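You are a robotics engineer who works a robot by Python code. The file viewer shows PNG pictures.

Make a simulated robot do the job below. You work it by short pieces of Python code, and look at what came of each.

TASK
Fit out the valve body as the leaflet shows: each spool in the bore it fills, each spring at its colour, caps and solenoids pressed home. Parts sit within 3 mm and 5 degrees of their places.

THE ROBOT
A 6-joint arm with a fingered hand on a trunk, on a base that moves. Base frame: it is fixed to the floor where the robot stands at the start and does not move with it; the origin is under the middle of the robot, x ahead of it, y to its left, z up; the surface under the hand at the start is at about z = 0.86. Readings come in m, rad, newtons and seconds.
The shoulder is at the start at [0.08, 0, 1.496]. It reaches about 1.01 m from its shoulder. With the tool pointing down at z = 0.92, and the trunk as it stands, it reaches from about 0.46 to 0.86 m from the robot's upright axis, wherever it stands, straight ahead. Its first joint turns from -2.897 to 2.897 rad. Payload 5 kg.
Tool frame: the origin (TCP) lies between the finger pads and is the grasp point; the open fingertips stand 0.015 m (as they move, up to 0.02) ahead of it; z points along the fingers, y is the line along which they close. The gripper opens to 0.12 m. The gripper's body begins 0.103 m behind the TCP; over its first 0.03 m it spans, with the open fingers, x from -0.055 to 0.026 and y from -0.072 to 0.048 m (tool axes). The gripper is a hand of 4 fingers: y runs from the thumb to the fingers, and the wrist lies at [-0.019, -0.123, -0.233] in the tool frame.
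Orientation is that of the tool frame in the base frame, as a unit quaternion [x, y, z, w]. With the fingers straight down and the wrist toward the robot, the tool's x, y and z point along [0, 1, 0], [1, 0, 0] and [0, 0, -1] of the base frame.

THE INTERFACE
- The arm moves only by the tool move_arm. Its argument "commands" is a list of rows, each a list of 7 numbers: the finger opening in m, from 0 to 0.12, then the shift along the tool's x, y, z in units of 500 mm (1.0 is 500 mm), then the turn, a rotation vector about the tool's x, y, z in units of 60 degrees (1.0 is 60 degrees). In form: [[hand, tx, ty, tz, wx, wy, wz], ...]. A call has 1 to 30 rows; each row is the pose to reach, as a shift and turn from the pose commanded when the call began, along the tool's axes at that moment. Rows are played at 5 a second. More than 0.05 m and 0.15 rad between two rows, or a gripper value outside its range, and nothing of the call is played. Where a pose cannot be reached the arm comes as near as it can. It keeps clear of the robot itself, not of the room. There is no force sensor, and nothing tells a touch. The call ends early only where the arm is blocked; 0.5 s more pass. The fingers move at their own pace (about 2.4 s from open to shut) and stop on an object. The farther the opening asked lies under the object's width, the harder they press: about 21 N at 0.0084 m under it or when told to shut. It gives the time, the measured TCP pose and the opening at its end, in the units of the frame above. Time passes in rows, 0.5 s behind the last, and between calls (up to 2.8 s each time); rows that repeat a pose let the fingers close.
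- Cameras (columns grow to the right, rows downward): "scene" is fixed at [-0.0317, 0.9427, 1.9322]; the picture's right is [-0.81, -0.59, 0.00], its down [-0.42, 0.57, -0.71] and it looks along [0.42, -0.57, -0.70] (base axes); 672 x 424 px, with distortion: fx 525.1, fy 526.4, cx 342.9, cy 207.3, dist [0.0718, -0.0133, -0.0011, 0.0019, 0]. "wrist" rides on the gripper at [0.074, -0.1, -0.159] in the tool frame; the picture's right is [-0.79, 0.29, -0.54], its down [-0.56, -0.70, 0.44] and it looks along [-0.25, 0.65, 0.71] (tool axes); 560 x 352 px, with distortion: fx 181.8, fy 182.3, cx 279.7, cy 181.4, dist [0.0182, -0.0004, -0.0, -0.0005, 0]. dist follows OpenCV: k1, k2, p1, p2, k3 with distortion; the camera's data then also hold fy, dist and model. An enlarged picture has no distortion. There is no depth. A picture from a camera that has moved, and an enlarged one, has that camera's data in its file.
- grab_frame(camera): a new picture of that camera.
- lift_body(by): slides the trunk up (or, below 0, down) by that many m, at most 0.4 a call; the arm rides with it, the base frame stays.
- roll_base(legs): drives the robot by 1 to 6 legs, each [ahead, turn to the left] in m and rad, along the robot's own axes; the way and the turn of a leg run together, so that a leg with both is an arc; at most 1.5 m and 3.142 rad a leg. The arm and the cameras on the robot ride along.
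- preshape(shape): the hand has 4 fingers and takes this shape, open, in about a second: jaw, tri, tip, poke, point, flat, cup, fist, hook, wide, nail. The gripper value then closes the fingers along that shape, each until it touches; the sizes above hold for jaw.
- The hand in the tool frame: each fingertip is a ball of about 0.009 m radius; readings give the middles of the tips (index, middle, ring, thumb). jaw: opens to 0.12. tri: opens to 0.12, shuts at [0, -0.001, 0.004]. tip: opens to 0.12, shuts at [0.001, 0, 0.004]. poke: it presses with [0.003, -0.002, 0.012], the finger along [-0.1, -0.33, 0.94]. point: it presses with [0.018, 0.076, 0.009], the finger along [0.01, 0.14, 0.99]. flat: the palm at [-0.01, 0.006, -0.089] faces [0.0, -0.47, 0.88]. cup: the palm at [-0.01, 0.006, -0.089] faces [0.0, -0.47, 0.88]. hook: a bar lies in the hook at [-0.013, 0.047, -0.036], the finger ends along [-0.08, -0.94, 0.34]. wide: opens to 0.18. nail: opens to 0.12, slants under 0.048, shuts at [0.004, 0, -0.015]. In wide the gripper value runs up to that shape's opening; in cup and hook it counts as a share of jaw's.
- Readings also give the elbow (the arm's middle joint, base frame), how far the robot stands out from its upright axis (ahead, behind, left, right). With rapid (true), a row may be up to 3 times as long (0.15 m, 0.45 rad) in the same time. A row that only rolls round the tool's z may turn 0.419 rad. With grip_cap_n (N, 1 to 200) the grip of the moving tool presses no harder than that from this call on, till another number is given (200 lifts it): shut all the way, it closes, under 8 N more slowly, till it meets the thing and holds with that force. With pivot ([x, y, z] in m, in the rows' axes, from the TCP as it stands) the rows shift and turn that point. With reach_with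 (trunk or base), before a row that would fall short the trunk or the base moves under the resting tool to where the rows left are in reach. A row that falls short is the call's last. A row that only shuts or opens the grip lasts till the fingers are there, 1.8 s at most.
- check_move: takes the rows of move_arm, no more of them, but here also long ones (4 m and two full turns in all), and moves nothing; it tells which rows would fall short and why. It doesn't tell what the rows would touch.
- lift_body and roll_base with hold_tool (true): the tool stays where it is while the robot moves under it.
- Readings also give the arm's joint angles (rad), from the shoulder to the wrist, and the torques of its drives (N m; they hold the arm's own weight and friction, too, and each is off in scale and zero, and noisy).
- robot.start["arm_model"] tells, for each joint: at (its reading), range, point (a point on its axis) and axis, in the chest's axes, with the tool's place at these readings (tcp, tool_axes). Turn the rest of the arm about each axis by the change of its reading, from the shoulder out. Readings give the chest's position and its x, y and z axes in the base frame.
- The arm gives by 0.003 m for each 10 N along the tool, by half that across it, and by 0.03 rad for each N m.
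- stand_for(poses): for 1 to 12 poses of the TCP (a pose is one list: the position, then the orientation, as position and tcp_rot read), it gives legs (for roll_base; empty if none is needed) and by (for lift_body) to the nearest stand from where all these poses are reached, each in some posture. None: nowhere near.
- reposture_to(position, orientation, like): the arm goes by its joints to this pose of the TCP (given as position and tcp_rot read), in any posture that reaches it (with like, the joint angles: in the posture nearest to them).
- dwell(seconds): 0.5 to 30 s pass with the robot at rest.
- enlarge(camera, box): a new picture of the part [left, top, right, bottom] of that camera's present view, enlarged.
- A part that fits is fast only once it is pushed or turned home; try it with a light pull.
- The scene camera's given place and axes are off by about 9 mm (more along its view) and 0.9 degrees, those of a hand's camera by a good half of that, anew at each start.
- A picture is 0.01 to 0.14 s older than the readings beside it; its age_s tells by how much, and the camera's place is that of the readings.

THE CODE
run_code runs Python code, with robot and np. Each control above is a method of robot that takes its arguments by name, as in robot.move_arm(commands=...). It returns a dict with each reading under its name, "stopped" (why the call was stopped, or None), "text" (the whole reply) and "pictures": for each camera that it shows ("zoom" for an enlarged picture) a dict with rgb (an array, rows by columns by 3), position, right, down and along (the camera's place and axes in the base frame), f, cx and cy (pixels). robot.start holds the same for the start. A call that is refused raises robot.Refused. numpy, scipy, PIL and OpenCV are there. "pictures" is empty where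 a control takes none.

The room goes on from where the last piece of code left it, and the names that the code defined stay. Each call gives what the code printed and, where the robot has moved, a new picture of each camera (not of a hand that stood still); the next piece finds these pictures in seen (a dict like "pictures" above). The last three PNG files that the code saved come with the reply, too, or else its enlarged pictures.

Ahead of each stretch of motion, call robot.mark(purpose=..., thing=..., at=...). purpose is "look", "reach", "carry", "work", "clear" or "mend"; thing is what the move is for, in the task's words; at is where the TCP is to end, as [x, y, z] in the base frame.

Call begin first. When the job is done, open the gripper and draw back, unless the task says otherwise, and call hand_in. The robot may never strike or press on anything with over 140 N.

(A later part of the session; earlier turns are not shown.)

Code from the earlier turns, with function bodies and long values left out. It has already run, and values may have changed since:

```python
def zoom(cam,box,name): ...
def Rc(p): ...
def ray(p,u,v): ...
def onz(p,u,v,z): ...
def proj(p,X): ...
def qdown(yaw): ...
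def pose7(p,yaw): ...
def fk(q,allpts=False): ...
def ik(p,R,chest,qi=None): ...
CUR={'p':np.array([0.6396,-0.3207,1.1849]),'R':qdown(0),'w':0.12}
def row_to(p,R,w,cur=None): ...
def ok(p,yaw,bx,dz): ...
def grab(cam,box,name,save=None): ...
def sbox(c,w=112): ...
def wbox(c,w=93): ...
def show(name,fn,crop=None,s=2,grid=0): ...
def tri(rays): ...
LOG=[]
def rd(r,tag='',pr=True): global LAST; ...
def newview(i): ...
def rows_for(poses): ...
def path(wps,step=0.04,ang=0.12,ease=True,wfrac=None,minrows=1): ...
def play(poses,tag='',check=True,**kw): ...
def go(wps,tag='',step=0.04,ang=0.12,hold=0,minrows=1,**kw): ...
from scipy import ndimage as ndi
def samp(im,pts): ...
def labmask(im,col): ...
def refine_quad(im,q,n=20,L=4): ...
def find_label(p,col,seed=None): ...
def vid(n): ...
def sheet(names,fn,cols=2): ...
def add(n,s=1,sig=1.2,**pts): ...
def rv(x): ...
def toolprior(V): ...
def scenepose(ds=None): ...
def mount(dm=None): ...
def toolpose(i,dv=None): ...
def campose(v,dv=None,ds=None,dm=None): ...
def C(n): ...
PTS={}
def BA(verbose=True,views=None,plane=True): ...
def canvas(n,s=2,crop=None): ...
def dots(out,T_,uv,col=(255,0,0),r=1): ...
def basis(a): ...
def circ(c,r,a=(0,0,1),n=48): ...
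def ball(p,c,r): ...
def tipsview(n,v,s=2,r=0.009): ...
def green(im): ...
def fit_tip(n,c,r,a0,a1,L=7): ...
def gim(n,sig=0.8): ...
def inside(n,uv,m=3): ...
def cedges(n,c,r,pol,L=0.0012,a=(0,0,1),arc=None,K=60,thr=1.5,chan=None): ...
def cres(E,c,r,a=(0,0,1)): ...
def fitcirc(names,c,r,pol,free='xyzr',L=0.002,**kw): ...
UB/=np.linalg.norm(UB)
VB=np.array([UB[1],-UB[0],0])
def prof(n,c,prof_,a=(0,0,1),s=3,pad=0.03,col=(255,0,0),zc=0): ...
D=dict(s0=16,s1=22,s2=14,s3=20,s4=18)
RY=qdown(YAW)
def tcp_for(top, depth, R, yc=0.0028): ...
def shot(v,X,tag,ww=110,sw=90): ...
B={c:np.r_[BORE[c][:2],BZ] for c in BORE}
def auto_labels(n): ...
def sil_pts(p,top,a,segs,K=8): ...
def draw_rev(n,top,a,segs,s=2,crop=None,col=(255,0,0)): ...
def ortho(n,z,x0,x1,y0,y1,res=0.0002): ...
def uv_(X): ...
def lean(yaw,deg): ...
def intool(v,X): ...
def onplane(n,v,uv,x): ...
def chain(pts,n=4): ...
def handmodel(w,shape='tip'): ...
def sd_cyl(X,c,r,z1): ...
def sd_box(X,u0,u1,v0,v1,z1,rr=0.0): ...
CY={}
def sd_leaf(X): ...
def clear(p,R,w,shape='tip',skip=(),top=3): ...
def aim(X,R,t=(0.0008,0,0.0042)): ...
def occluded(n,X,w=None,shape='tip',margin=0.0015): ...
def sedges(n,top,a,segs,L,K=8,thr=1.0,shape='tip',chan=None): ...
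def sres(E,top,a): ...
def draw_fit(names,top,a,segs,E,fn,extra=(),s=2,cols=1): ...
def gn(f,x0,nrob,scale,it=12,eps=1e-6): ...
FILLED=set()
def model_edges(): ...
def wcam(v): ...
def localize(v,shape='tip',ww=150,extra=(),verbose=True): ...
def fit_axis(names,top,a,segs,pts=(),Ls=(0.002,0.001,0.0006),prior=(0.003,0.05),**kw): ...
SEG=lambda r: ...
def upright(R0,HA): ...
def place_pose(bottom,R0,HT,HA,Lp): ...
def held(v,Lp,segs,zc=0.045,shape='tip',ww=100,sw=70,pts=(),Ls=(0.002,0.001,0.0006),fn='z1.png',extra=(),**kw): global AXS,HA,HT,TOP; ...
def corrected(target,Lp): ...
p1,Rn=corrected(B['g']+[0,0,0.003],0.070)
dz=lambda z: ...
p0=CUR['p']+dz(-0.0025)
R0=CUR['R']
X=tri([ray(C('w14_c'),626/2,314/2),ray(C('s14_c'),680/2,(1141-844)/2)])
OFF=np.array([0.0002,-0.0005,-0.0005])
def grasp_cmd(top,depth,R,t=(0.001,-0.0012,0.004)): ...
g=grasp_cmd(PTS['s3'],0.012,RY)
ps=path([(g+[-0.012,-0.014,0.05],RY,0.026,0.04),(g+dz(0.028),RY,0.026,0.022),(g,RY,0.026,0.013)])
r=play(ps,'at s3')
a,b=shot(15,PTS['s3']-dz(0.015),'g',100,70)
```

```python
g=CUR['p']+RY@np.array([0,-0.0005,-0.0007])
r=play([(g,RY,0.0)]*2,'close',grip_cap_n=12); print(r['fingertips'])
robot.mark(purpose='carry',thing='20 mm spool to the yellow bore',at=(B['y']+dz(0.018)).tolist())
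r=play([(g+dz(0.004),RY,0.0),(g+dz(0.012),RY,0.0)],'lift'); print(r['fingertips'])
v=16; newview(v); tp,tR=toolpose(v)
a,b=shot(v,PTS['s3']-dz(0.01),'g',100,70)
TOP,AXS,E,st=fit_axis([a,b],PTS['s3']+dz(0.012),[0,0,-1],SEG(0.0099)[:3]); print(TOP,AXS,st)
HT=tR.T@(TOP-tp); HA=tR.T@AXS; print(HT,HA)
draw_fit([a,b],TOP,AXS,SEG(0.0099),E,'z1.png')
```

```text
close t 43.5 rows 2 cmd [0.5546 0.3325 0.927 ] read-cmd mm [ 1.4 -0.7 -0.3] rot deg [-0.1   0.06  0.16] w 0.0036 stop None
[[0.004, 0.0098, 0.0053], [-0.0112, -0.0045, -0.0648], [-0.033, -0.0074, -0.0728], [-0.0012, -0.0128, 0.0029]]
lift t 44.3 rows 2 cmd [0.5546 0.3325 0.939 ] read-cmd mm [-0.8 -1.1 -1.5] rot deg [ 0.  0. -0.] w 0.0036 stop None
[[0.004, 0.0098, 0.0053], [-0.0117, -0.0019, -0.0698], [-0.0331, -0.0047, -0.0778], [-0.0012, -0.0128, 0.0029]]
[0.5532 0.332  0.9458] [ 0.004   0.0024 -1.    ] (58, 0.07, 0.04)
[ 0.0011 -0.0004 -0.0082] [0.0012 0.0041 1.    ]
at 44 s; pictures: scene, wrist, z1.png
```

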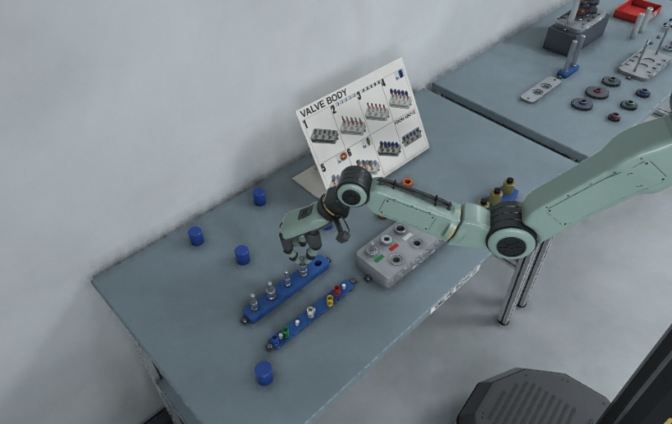

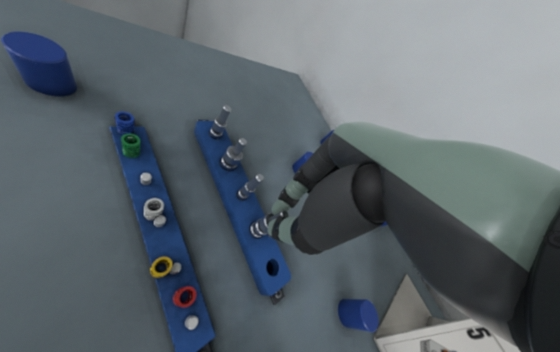

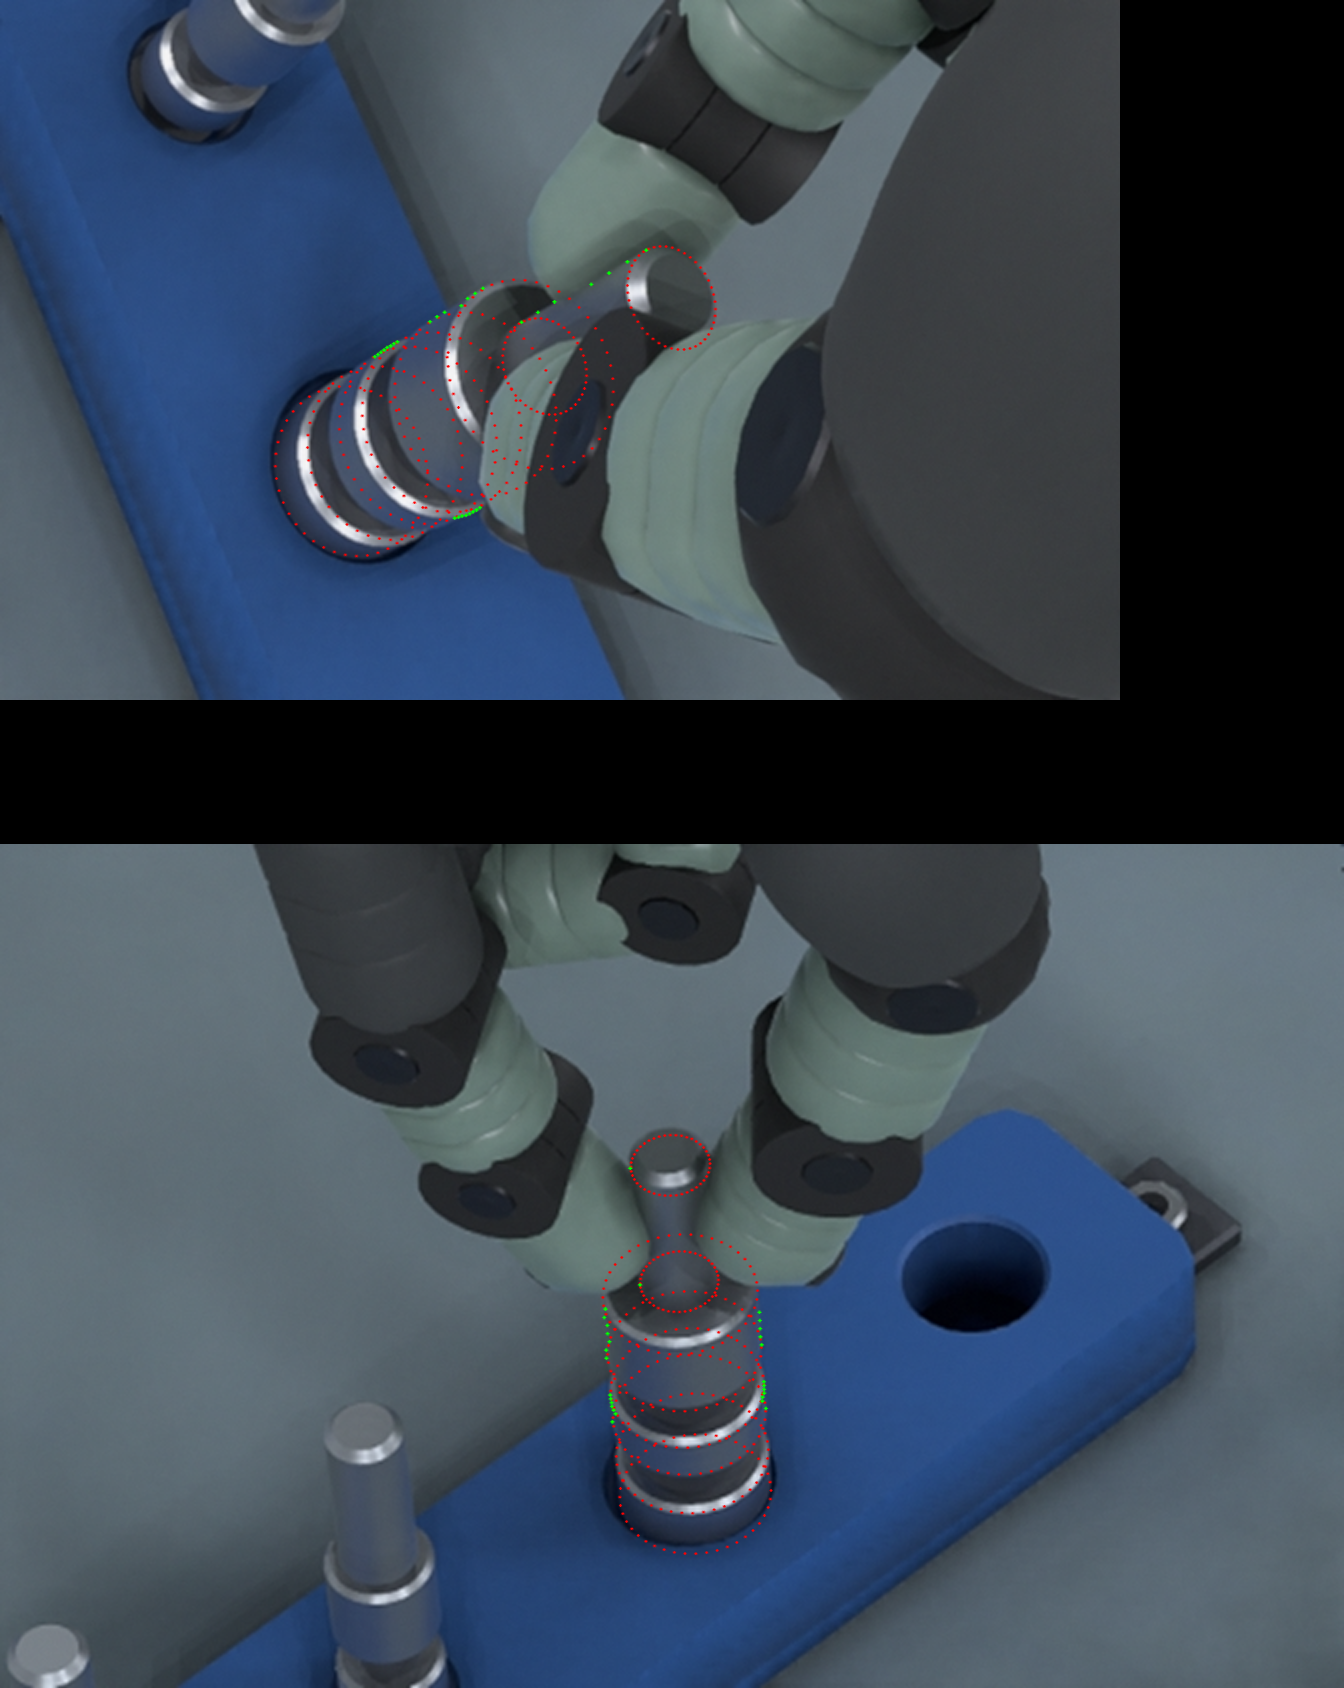

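```python
def carry_spool(c,yaw=25,z_up=0.028):
    h,Rn=place_pose(B[c]+dz(0.006),qdown(yaw),HT,HA,0.070); h=h-OFF; p0=CUR['p'].copy()
    d=h-p0; d[2]=0; L=np.linalg.norm(d); d/=L; zt=h[2]+0.008
    p1=p0+dz(z_up-0.012); p2=p0+d*0.035; p2[2]=zt-0.018; p3=p0+d*0.085; p3[2]=zt
    p4=h-d*0.025; p4[2]=zt
    ps=path([(p1,CUR['R'],0,0.015),(p2,CUR['R'],0,0.03),(p3,Rn,0,0.042),(p4,Rn,0,0.042),(h,Rn,0,0.018)])
    bot=np.array([p+R@(HT+HA*0.07) for p,R,w in ps])
    cl=[(round(float((sd_cyl(bot,*v)).min())*1000-11,1),k) for k,v in CY.items() if k[:4]=='stem' or k in('s0','s1','s2','s3','s0l','s1l','s2l')]; print(sorted(cl)[:3])
    return ps
for k in('s3','s3l'): CY.pop(k)
ps=carry_spool('y')
r=play(ps,'hover y'); print(r['fingertips'])
held(17,0.070,SEG(0.0099),extra=[circ(B['y'],0.0111)])
print('bottom - bore mm',((TOP+AXS*0.07-B['y'])*1000).round(2),'tilt',np.degrees(AXS[:2]).round(2),HT,HA)
```

```text
[(30.9, 's2l'), (32.9, 's2'), (36.4, 'stemg')]
hover y t 47.3 rows 13 cmd [ 0.4134 -0.0233  0.9868] read-cmd mm [ 0.3 -0.1 -1.6] rot deg [-0.09 -0.16  0.16] w 0.0036 stop None
[[0.004, 0.0098, 0.0053], [-0.0117, -0.0019, -0.0698], [-0.0331, -0.0047, -0.0778], [0.0004, -0.0132, 0.0033]]
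loc 17 n 765 med px 0.19 dv [ 0.8 -0.4  0.7  0.2 -0.1 -1.1] tool-cmd mm [ 0.8 -0.8 -0.7] deg [-0.08 -0.15  0.18]
fit (88, 0.21, 0.01) top [ 0.4093 -0.022   0.994 ] axis [ 0.0586 -0.0234 -0.998 ] moved mm [-4.1  1.2 -0.3] [-0.2 -0.3 -0.1]
bottom - bore mm [ 0.59 -0.69  5.63] tilt [ 3.36 -1.34] [ 0.0039 -0.0036 -0.0079] [-0.0425  0.0455  0.9981]
at 47 s; pictures: scene, wrist, z1.png
```

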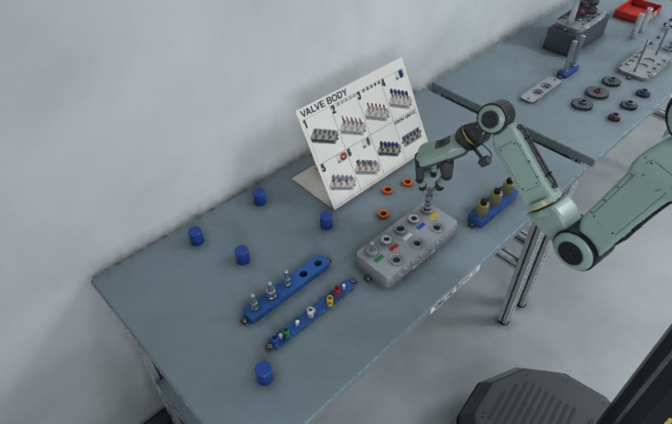

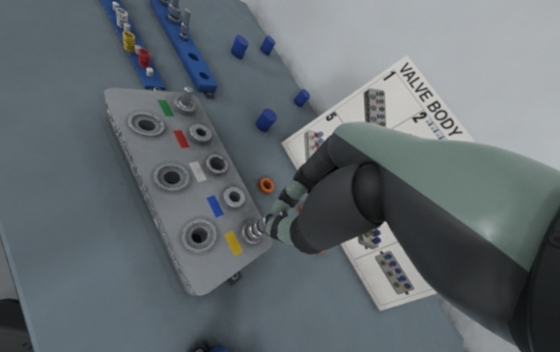

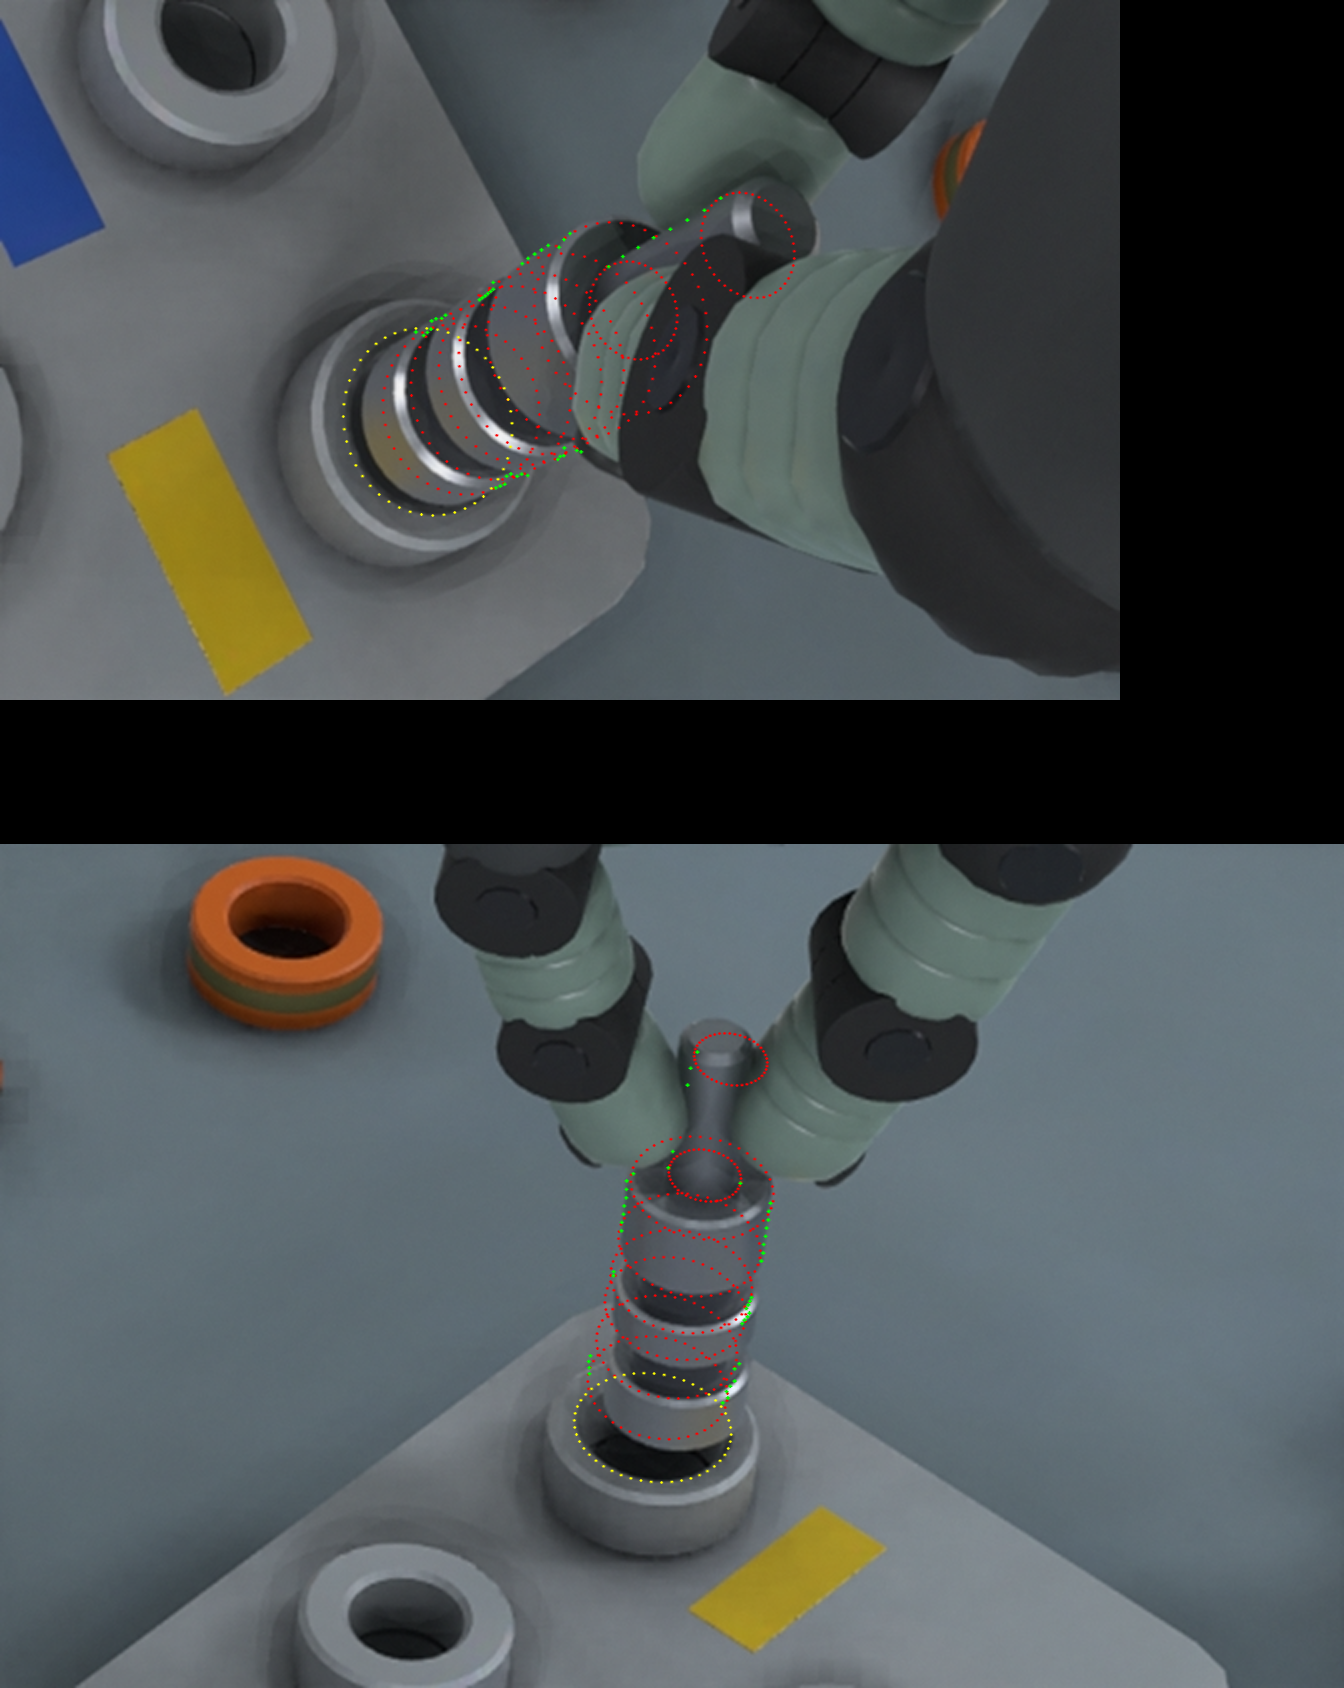

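```python
def coarse(n,top,a,segs,Lp,Lt=0.002,Lb=0.006,shape='tip',chan=None):
    p=C(n); P,N,Rr=sil_pts(p,top,a,segs,10); k=~occluded(n,P,shape=shape)&inside(n,proj(p,P),5); P,N=P[k],N[k]
    v=p['position']-top; nl=np.cross(a,v); nl/=np.linalg.norm(nl); s=((P-top)@a)/Lp
    off=np.arange(-0.008,0.00801,0.0001); uv=proj(p,(P[:,None]+off[None,:,None]*nl).reshape(-1,3)).reshape(len(P),-1,2)
    pr=samp(gim(n),uv); stp=np.linalg.norm(uv[:,1]-uv[:,0],axis=1)[:,None]
    g=np.linalg.norm(np.gradient(pr,axis=1),axis=2)/1.7/stp if chan is None else np.maximum(-np.sign(N@nl)[:,None]*np.gradient(chan(pr),axis=1)/stp,0)
    g=np.sqrt(np.minimum(ndi.gaussian_filter1d(g,1.0,axis=1),8)); best=(-1,0,0)
    for dt in np.arange(-Lt,Lt+1e-9,0.0001):
        db=np.arange(-Lb,Lb+1e-9,0.0001); j=np.clip(np.round((dt+(db[:,None]-dt)*s[None]+0.008)/0.0001).astype(int),0,len(off)-1)
        sc=g[np.arange(len(P))[None],j].mean(1); i=sc.argmax()
        if sc[i]>best[0]: best=(sc[i],dt,db[i])
    return nl,best
def fit_part(names,top,a,segs,Lp,arcs=(),shape='tip',Lt=0.002,Lb=0.006,chan=None,prior=(0.003,0.06)):
    a=np.array(a,float); top=np.array(top,float); cs=[coarse(n,top,a,segs,Lp,Lt,Lb,shape,chan) for n in names]
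    A=np.array([c[0] for c in cs]); Ai=np.linalg.solve(A.T@A+0.003*np.eye(3),A.T)
    t1=top+Ai@[c[1][1] for c in cs]; b1=top+a*Lp+Ai@[c[1][2] for c in cs]; a0=(b1-t1)/np.linalg.norm(b1-t1)
    e1,e2,_=basis(a0); x=np.zeros(5)
    def un(x): aa=a0+x[3]*e1+x[4]*e2; return t1+x[:3],aa/np.linalg.norm(aa)
    for L,La in((0.0008,0.0018),(0.0006,0.001),(0.0005,0.0007)):
        t,aa=un(x); E=sum([sedges(n,t,aa,segs,L,shape=shape,chan=chan) for n in names],[]); EA=[]
        for (s_,r_,arc,pol) in arcs:
            for n in names:
                e=cedges(n,t+aa*s_,r_,pol,La,a=aa,arc=arc,K=10,thr=2.0)
                if len(e)>2:
                    p=C(n); Xs=[]
                    for _,uv in e:
                        o,d=ray(p,*uv); Xs.append(o+d*((t+aa*s_-o)@aa)/(d@aa))
                    oc=occluded(n,np.array(Xs),shape=shape); e=[q for q,o_ in zip(e,oc) if not o_]
                    if e: EA.append((s_,r_,e))
        def f(x):
            t,aa=un(x); return np.r_[sres(E,t,aa),np.concatenate([0.7*cres(e,t+aa*s_,r_,aa) for s_,r_,e in EA]+[[]]),x[:3]/prior[0]*0.15,x[3:]/prior[1]*0.15]
        nr=len(E)+sum(len(e[2]) for e in EA); x,res,H=gn(f,x,nr,0.15)
    t,aa=un(x)
    return t,aa,E+sum([e[2] for e in EA],[]),(len(E),nr-len(E),round(float(np.median(np.abs(res[:nr]))),2),[round(c[1][0],2) for c in cs])
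ARCS=lambda r:[(0.0395,r-0.0002,(0,55),0),(0.0527,r-0.0002,(0,55),0),(0.069,r-0.0002,(0,55),0)]
def held(v,Lp,segs,arcs=(),zc=0.045,shape='tip',ww=100,sw=70,fn='z1.png',extra=(),again=False,loc=True,**kw):
    global HT,HA,TOP,AXS
    if not again:
        newview(v)
        if loc: localize(v,shape)
    tp,tR=toolpose(v); t0=tp+tR@HT; a0=tR@HA
    a,b=shot(v,t0+a0*zc,'h',ww,sw) if not again else (f'w{v}_h',f's{v}_h')
    TOP,AXS,E,st=fit_part([a,b],t0,a0,segs,Lp,arcs,shape=shape,**kw)
    HT=tR.T@(TOP-tp); HA=tR.T@AXS
    print('fit',st,'moved mm',((TOP-t0)*1000).round(1),((TOP+AXS*Lp-t0-a0*Lp)*1000).round(1),'HT',HT,'HA',HA)
    draw_fit([a,b],TOP,AXS,segs,E,fn,extra=extra)
def report(tgt,Lp): print('bottom - target mm',((TOP+AXS*Lp-tgt)*1000).round(2),'tilt',np.degrees(AXS[:2]).round(2))
HT=np.array([0.0011,-0.0004,-0.0082]); HA=np.array([0,0,1.])
held(17,0.070,SEG(0.0099),ARCS(0.0099),extra=[circ(B['y'],0.0111)],again=True); report(B['y'],0.07)
```

```text
fit (98, 57, 0.09, [np.float64(1.97), np.float64(2.16)]) moved mm [-1.1  0.7 -0.1] [-3.3  0.7 -0.1] HT [ 0.0022 -0.0011 -0.0081] HA [ 0.0141 -0.0294  0.9995]
bottom - target mm [-2.81  0.2   5.66] tilt [-1.9  -0.23]
at 47 s; pictures: z1.png
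```

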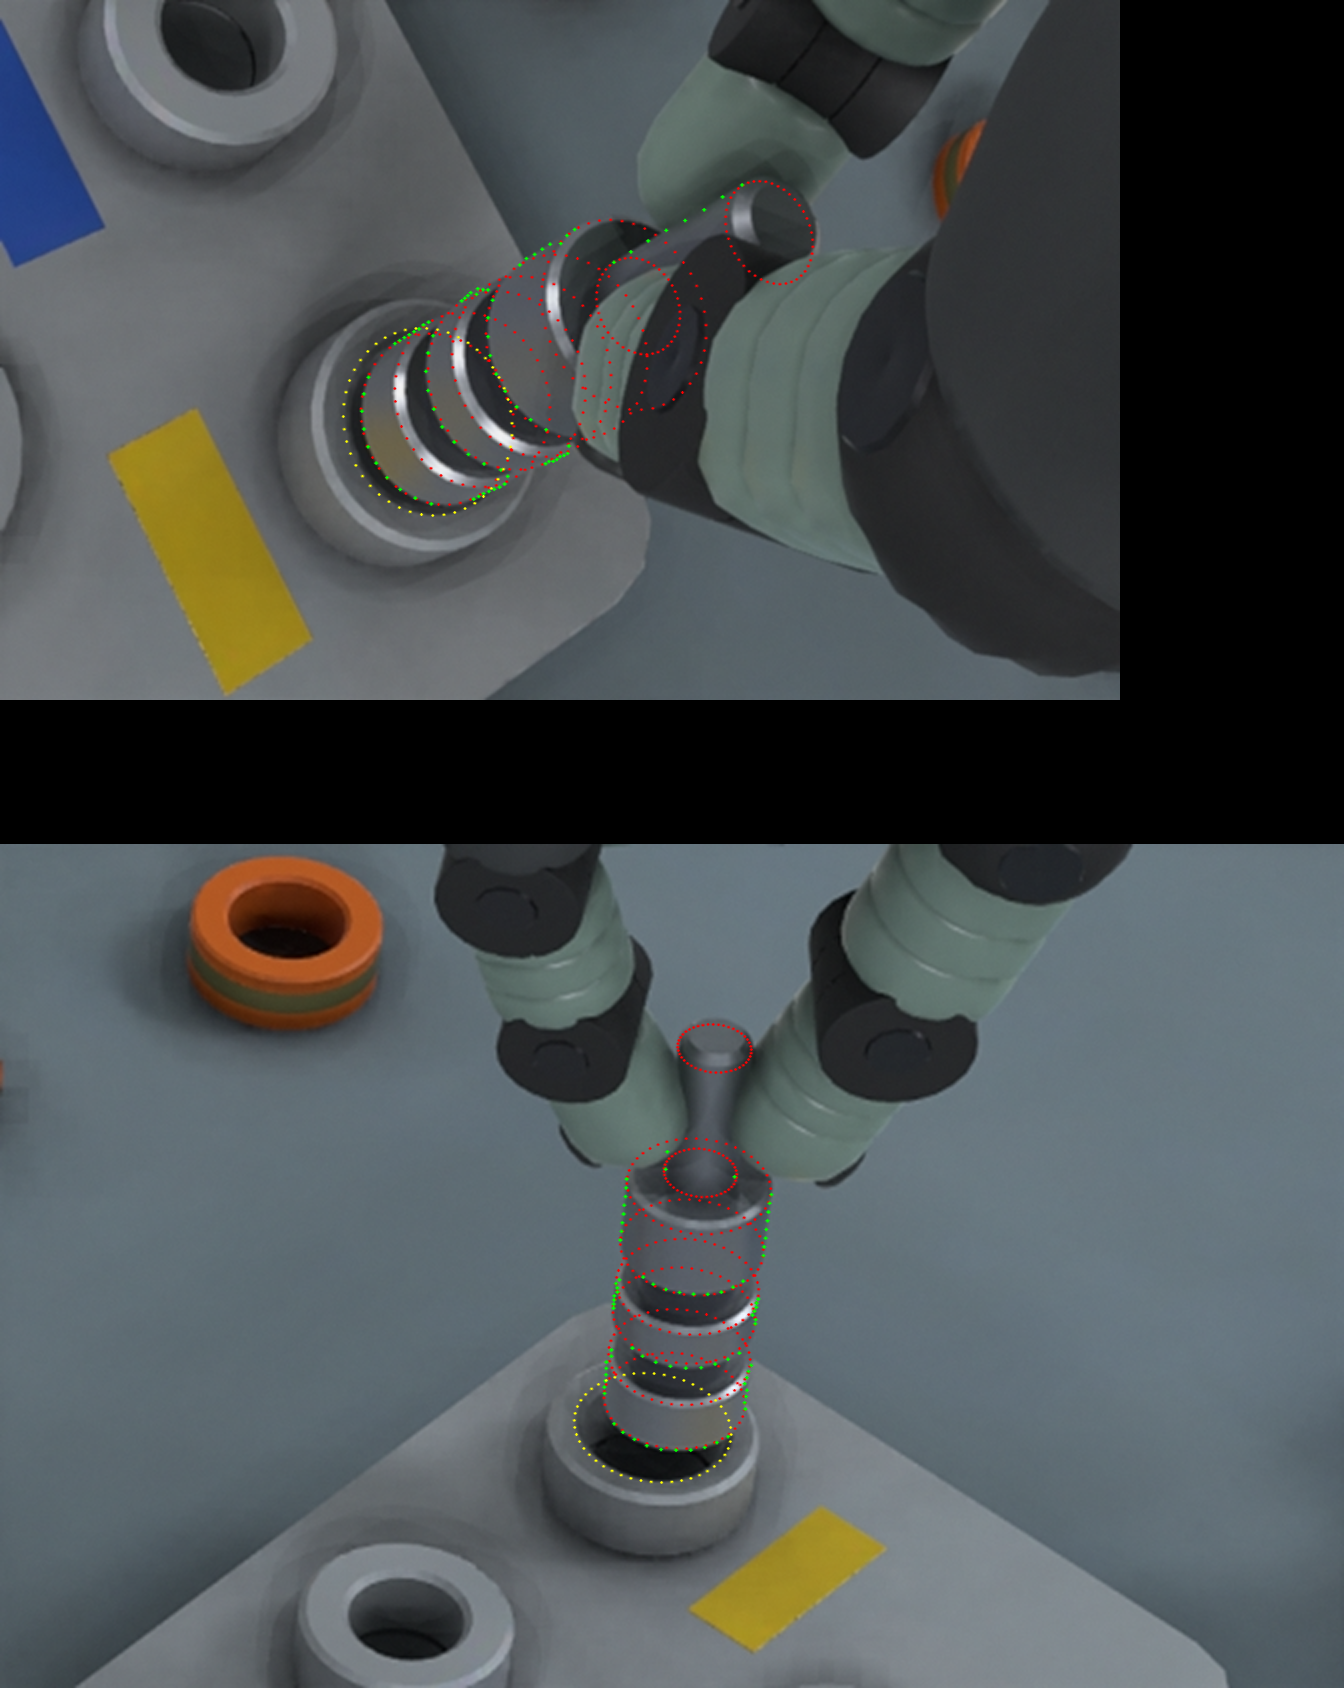

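```python
VN=[17]
def nv(): VN[0]+=1; return VN[0]
def insert_spool(c,r_):
    p1,Rn=corrected(B[c]+dz(0.003),0.070)
    play([(p1+dz(z),Rn,0) for z in(0,-0.002,-0.005,-0.009,-0.015)],'enter')
    held(nv(),0.070,SEG(r_)[:3],ARCS(r_)[:2],zc=0.04,Lt=0.001,Lb=0.002,extra=[circ(B[c],r_+0.0012)]); report(B[c],0.07)
    bot=TOP+AXS*0.07-B[c]
    if not(-0.0145<bot[2]<-0.0095 and np.hypot(*bot[:2])<0.0012): print('NOT ENTERED?'); return False
    p2,Rn=corrected(B[c]+dz(-0.0438),0.070); p0=CUR['p'].copy()
    r=play([(p0+(p2-p0)*[min(1,2*a),min(1,2*a),a],Rn,0) for a in(0.25,0.6,0.88,1.0)],'home'); return True
print(insert_spool('y',0.0099))
```

```text
enter t 48.8 rows 5 cmd [ 0.4141 -0.0237  0.9692] read-cmd mm [ 1.3  0.  -0. ] rot deg [0.24 0.29 0.17] w 0.0012 stop None
loc 18 n 732 med px 0.2 dv [-0.2 -0.   0.4 -0.5  0.4  0.1] tool-cmd mm [ 0.7 -0.1  0. ] deg [0.16 0.26 0.17]
fit (68, 38, 0.09, [np.float64(2.39), np.float64(2.15)]) moved mm [ 1.4  0.4 -0.2] [-0.3 -0.8 -0.1] HT [ 0.002   0.0004 -0.0079] HA [ 0.008  -0.0588  0.9982]
bottom - target mm [ -0.82   0.1  -11.35] tilt [-1.79 -0.79]
home t 50.0 rows 4 cmd [ 0.413  -0.0247  0.9368] read-cmd mm [ 1.2 -0.6  0.6] rot deg [0.13 0.15 0.28] w 0.0012 stop None
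True
at 50 s; pictures: scene, wrist, z1.png
```

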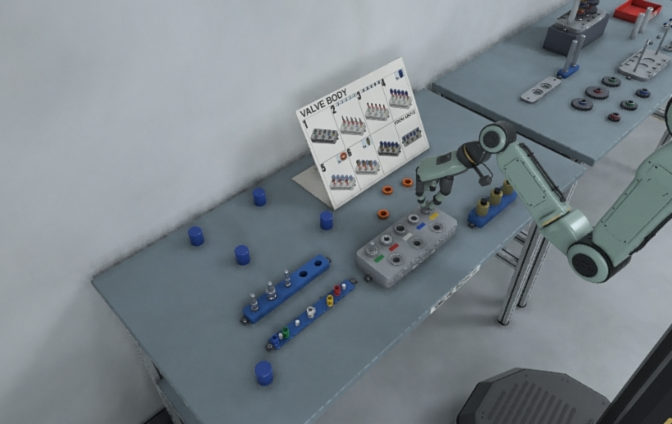

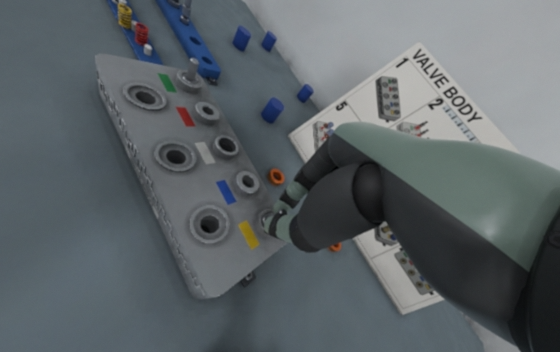

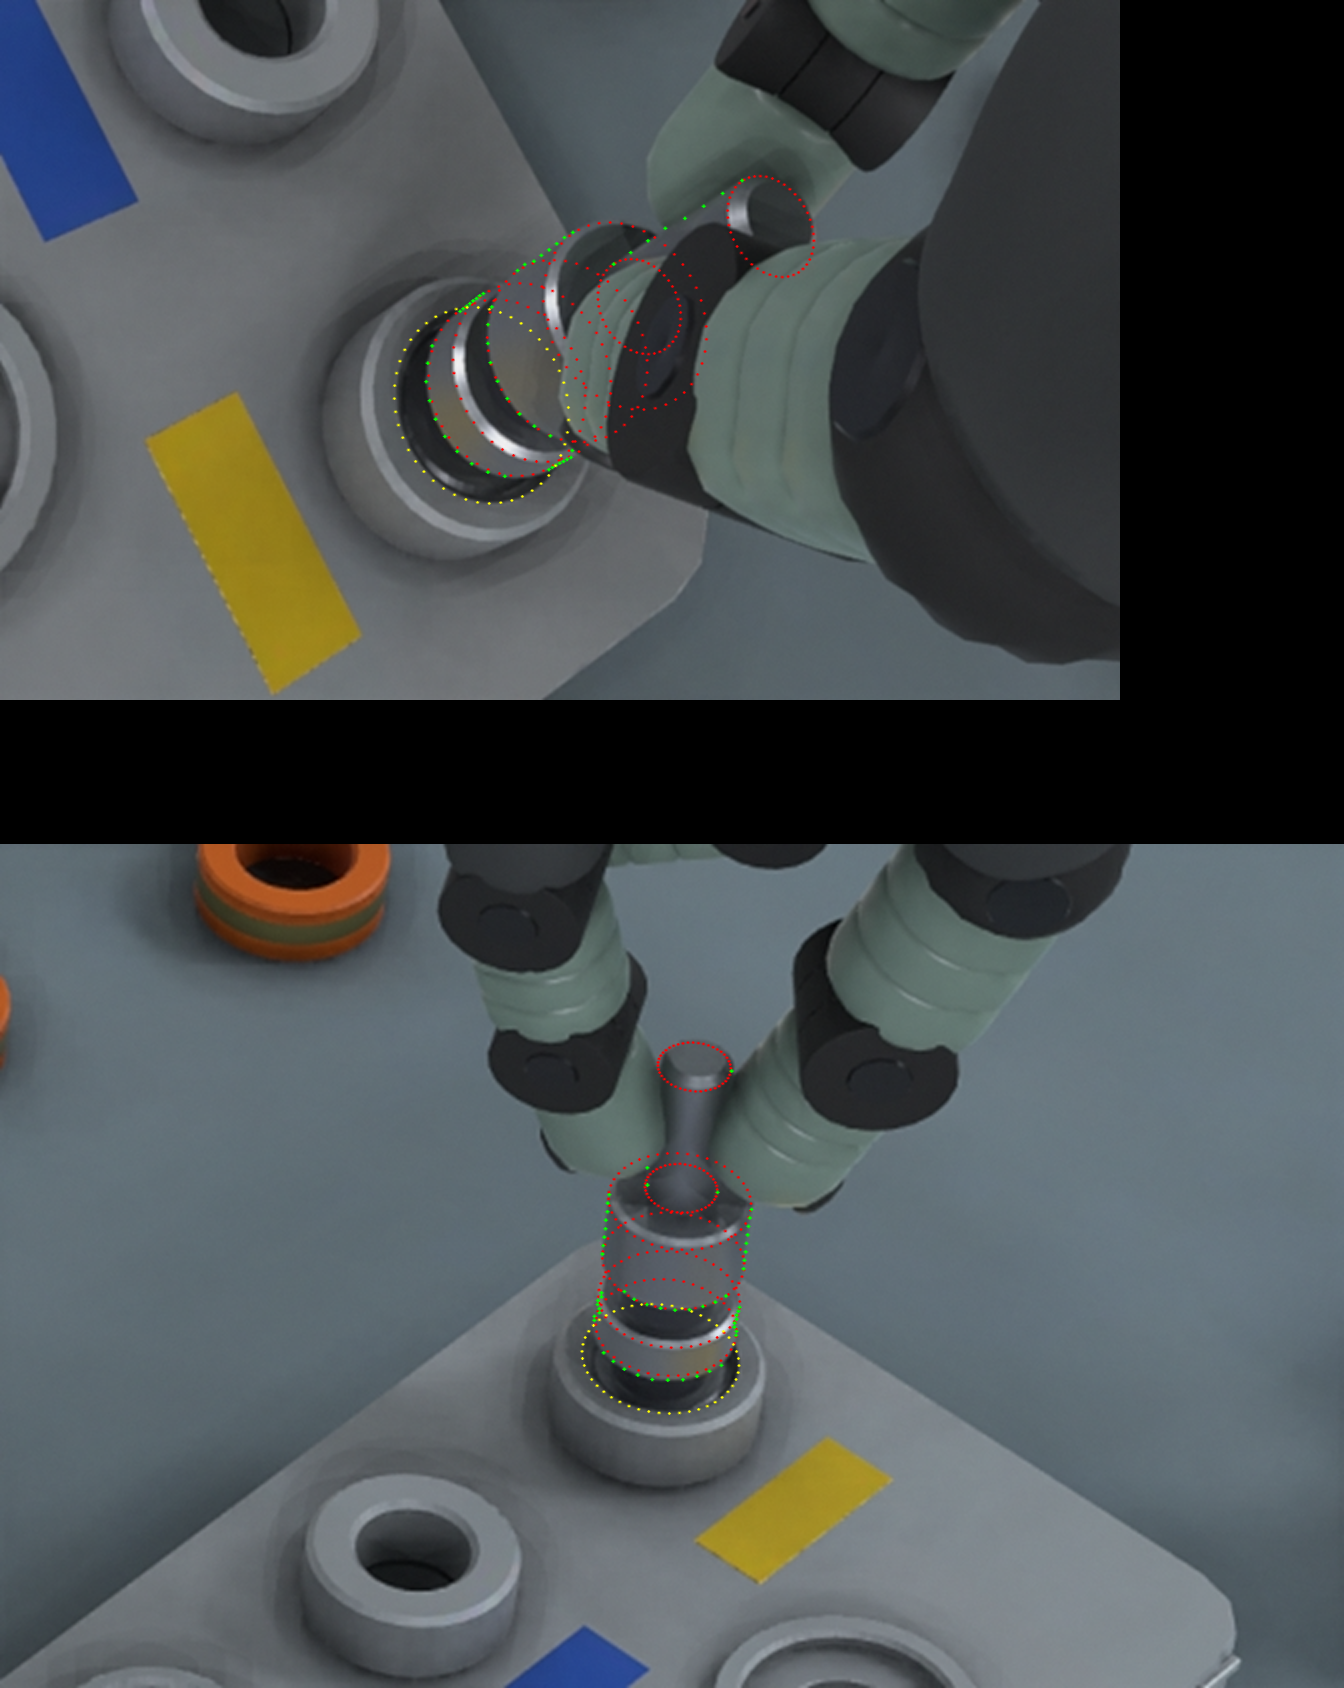

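```python
print([l[1]['fingertips'] for l in LOG[-2:]])
FILLED.add('y'); CY['stemy']=(B['y'],0.005,0.9445)
OFF=np.array([0.0008,-0.0005,-0.0006])
def release_and_go(thing,g,Rg,wg,nxt,wopen=0.024,rise=0.03,zt=None,drop=0.03):
    p0=CUR['p'].copy(); R0=CUR['R']
    robot.mark(purpose='clear',thing=thing,at=(p0+dz(rise)).tolist())
    play([(p0,R0,wopen)]+[(p0+dz(rise*a),R0,wopen) for a in(0.3,1.0)],'release')
    return reach(g,Rg,wg,nxt,zt,drop)
def reach(g,Rg,wg,nxt,zt=None,drop=0.03):
    robot.mark(purpose='reach',thing=nxt,at=np.array(g).tolist())
    p0=CUR['p'].copy(); zt=zt or max(p0[2]+0.008,g[2]+drop+0.015); d=g-p0; d[2]=0; d/=np.linalg.norm(d)
    a=p0+d*0.025; a[2]=zt; b=g-d*0.025; b[2]=max(g[2]+drop+0.015,zt-0.02)
    ps=path([(a,CUR['R'],wg,0.04),(b,Rg,wg,0.045),(g+dz(drop),Rg,wg,0.025),(g,Rg,wg,0.014)])
    print(sorted([clear(p+OFF,R,w,top=1)[0] for p,R,w in ps])[:3])
    return play(ps,'at '+nxt)
def check_top(n,X,r=0.005,s=2):
    out,T_=canvas(n,s); dots(out,T_,proj(C(n),circ(X-dz(0.001),r)),(255,0,0),0.8); return out
g=grasp_cmd(PTS['s2'],0.012,RY)
r=release_and_go('20 mm spool',g,RY,0.026,'14 mm spool')
v=nv(); newview(v); print(r['fingertips'],'stem in tool',intool(v,PTS['s2']-dz(0.012)))
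a,b=shot(v,PTS['s2']-dz(0.015),'g',100,70); _,c=shot(v,B['w'],'c',0,112)
sheet([draw_rev(n,PTS['s2'],np.array([0,0,-1.]),SEG(0.0069)[:2],s=1) for n in(a,b)]+[check_top(c,B['y']+dz(0.026),s=1)],'z1.png',2)
```

```text
[[[0.0021, 0.011, 0.0063], [-0.0117, -0.0019, -0.0698], [-0.0331, -0.0047, -0.0778], [0.0035, -0.0132, 0.0038]], [[0.0021, 0.011, 0.0063], [-0.0117, -0.0019, -0.0698], [-0.0331, -0.0047, -0.0778], [0.004, -0.0116, 0.0039]]]
release t 52.1 rows 3 cmd [ 0.413  -0.0247  0.9668] read-cmd mm [0.2 0.8 0.8] rot deg [0.07 0.06 0.28] w 0.0238 stop None
[(6.8, 'thumb', 's2'), (6.8, 'thumb', 's2'), (8.8, 'thumb', 's2')]
at 14 mm spool t 55.3 rows 14 cmd [0.5617 0.3821 0.9264] read-cmd mm [ 1.9 -0.7  0.2] rot deg [-0.16 -0.04 -0.  ] w 0.0253 stop None
[[0.0011, 0.0213, 0.005], [-0.011, -0.0035, -0.0561], [-0.0327, -0.0079, -0.0654], [0.0004, -0.0231, 0.0043]] stem in tool [ 0.0021 -0.0009  0.0048]
at 55 s; pictures: scene, wrist, z1.png
```

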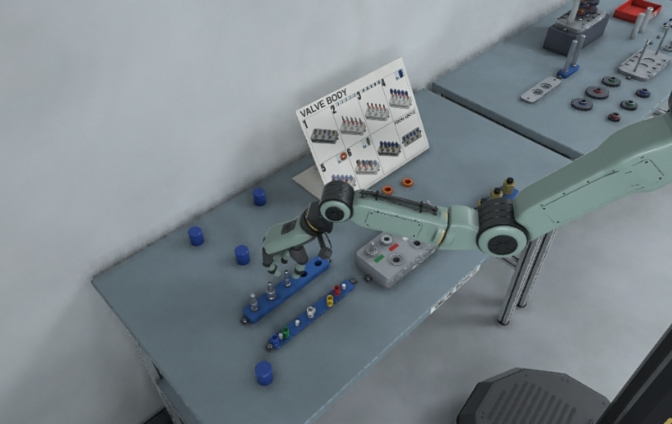

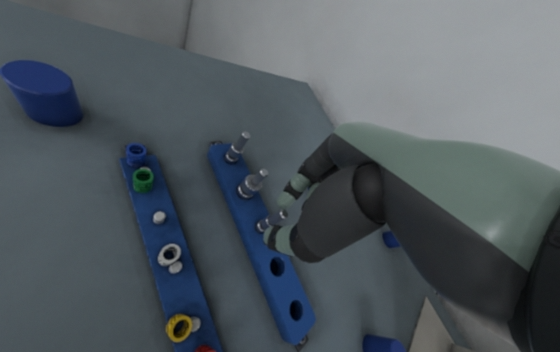

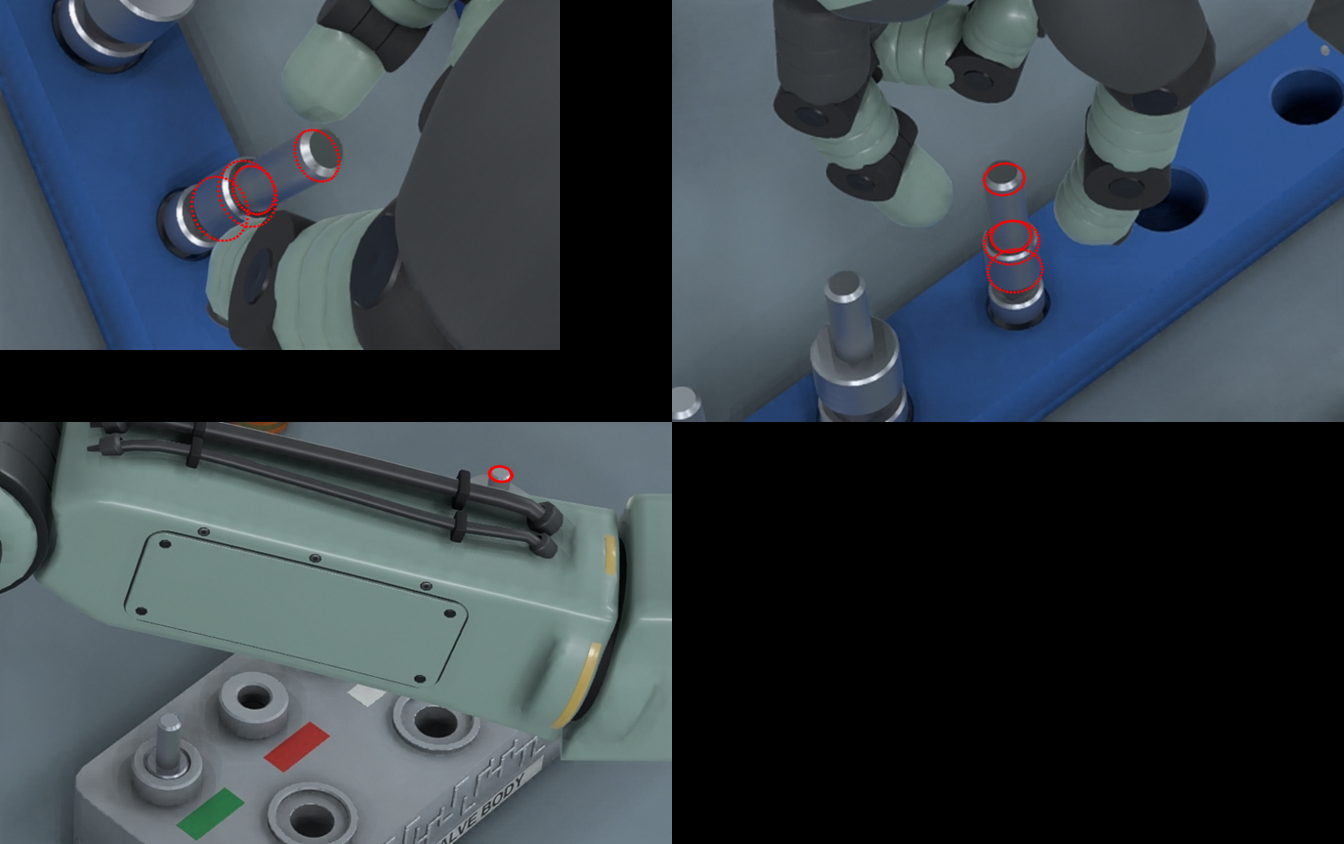

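```python
def pick_spool(k,c,name,v,cap=8,yaw=27):
    global HT,HA
    e=intool(v,PTS[k]-dz(0.012))-np.array([0.0013,-0.0012,0.0043]); e[2]=np.clip(e[2],-0.001,0.001)
    g=CUR['p']+CUR['R']@e
    r=play([(g,CUR['R'],0.0)]*2,'close',grip_cap_n=cap); print(r['fingertips'])
    assert r['width']>0.002
    HT=np.array([0.0013,-0.001,-0.0077]); HA=np.array([0,0,1.])
    for kk in(k,k+'l'): CY.pop(kk)
    robot.mark(purpose='carry',thing=name,at=(B[c]+dz(0.018)).tolist())
    r=play(carry_spool(c,yaw,0.04),'hover '+c); print(r['fingertips'])
    r_=D[k]/2000-0.0001
    held(nv(),0.070,SEG(r_),ARCS(r_),extra=[circ(B[c],r_+0.0012)]); report(B[c],0.07)
def carry_spool(c,yaw=25,z_up=0.04):
    h,Rn=place_pose(B[c]+dz(0.006),qdown(yaw),HT,HA,0.070); h=h-OFF; p0=CUR['p'].copy(); zt=h[2]+0.008
    p1=p0+dz(0.028); via=h+0.04*VB+0.025*UB; via[2]=zt       # come in from the far side, clear of the stems already standing
    d=via-p0; d[2]=0; d/=np.linalg.norm(d); p2=p0+d*0.03; p2[2]=zt-0.022; p3=p0+d*0.08; p3[2]=zt-0.004
    p4=h+0.012*VB+0.003*UB; p4[2]=zt-0.002
    ps=path([(p1,CUR['R'],0,0.015),(p2,CUR['R'],0,0.03),(p3,Rn,0,0.042),(via,Rn,0,0.042),(p4,Rn,0,0.03),(h,Rn,0,0.015)])
    bot=np.array([p+R@(HT+HA*0.07) for p,R,w in ps])
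    cl=[(round(float((sd_cyl(bot,*v)).min())*1000-11,1),k) for k,v in CY.items() if k[:4]=='stem' or k in('s0','s1','s2','s3','s0l','s1l','s2l')]; print(sorted(cl)[:3]); assert min(cl)[0]>8
    return ps
pick_spool('s2','r','14 mm spool to the red bore',v)
```

```text
close t 57.0 rows 2 cmd [0.5616 0.3829 0.9259] read-cmd mm [ 0.4 -1.  -0.8] rot deg [-0.16 -0.04 -0.  ] w 0.0042 stop None
[[0.0025, 0.0124, 0.0052], [-0.0106, -0.0041, -0.0645], [-0.0334, -0.008, -0.0723], [0.0002, -0.0111, 0.0034]]
[(26.5, 's1l'), (29.2, 'stemg'), (32.5, 's1')]
hover r t 59.8 rows 12 cmd [0.4373 0.1367 0.9874] read-cmd mm [ 0.8  0.1 -1.6] rot deg [-0.06 -0.1   0.23] w 0.0042 stop None
[[0.0013, 0.0116, 0.0051], [-0.0111, -0.002, -0.0696], [-0.0326, -0.0051, -0.0781], [0.0002, -0.0111, 0.0034]]
loc 20 n 623 med px 0.18 dv [-0.3 -0.4  0.5 -0.3  0.1  0.3] tool-cmd mm [ 0.2 -0.9 -0.7] deg [-0.11 -0.14  0.23]
fit (90, 56, 0.1, [np.float64(1.89), np.float64(2.0)]) moved mm [2.5 0.9 1.1] [-0.5  0.1  1.2] HT [ 0.001   0.0016 -0.0088] HA [ 0.009  -0.0435  0.999 ]
bottom - target mm [-1.02 -0.46  7.03] tilt [-2.31 -0.79]
at 60 s; pictures: scene, wrist, z1.png
```

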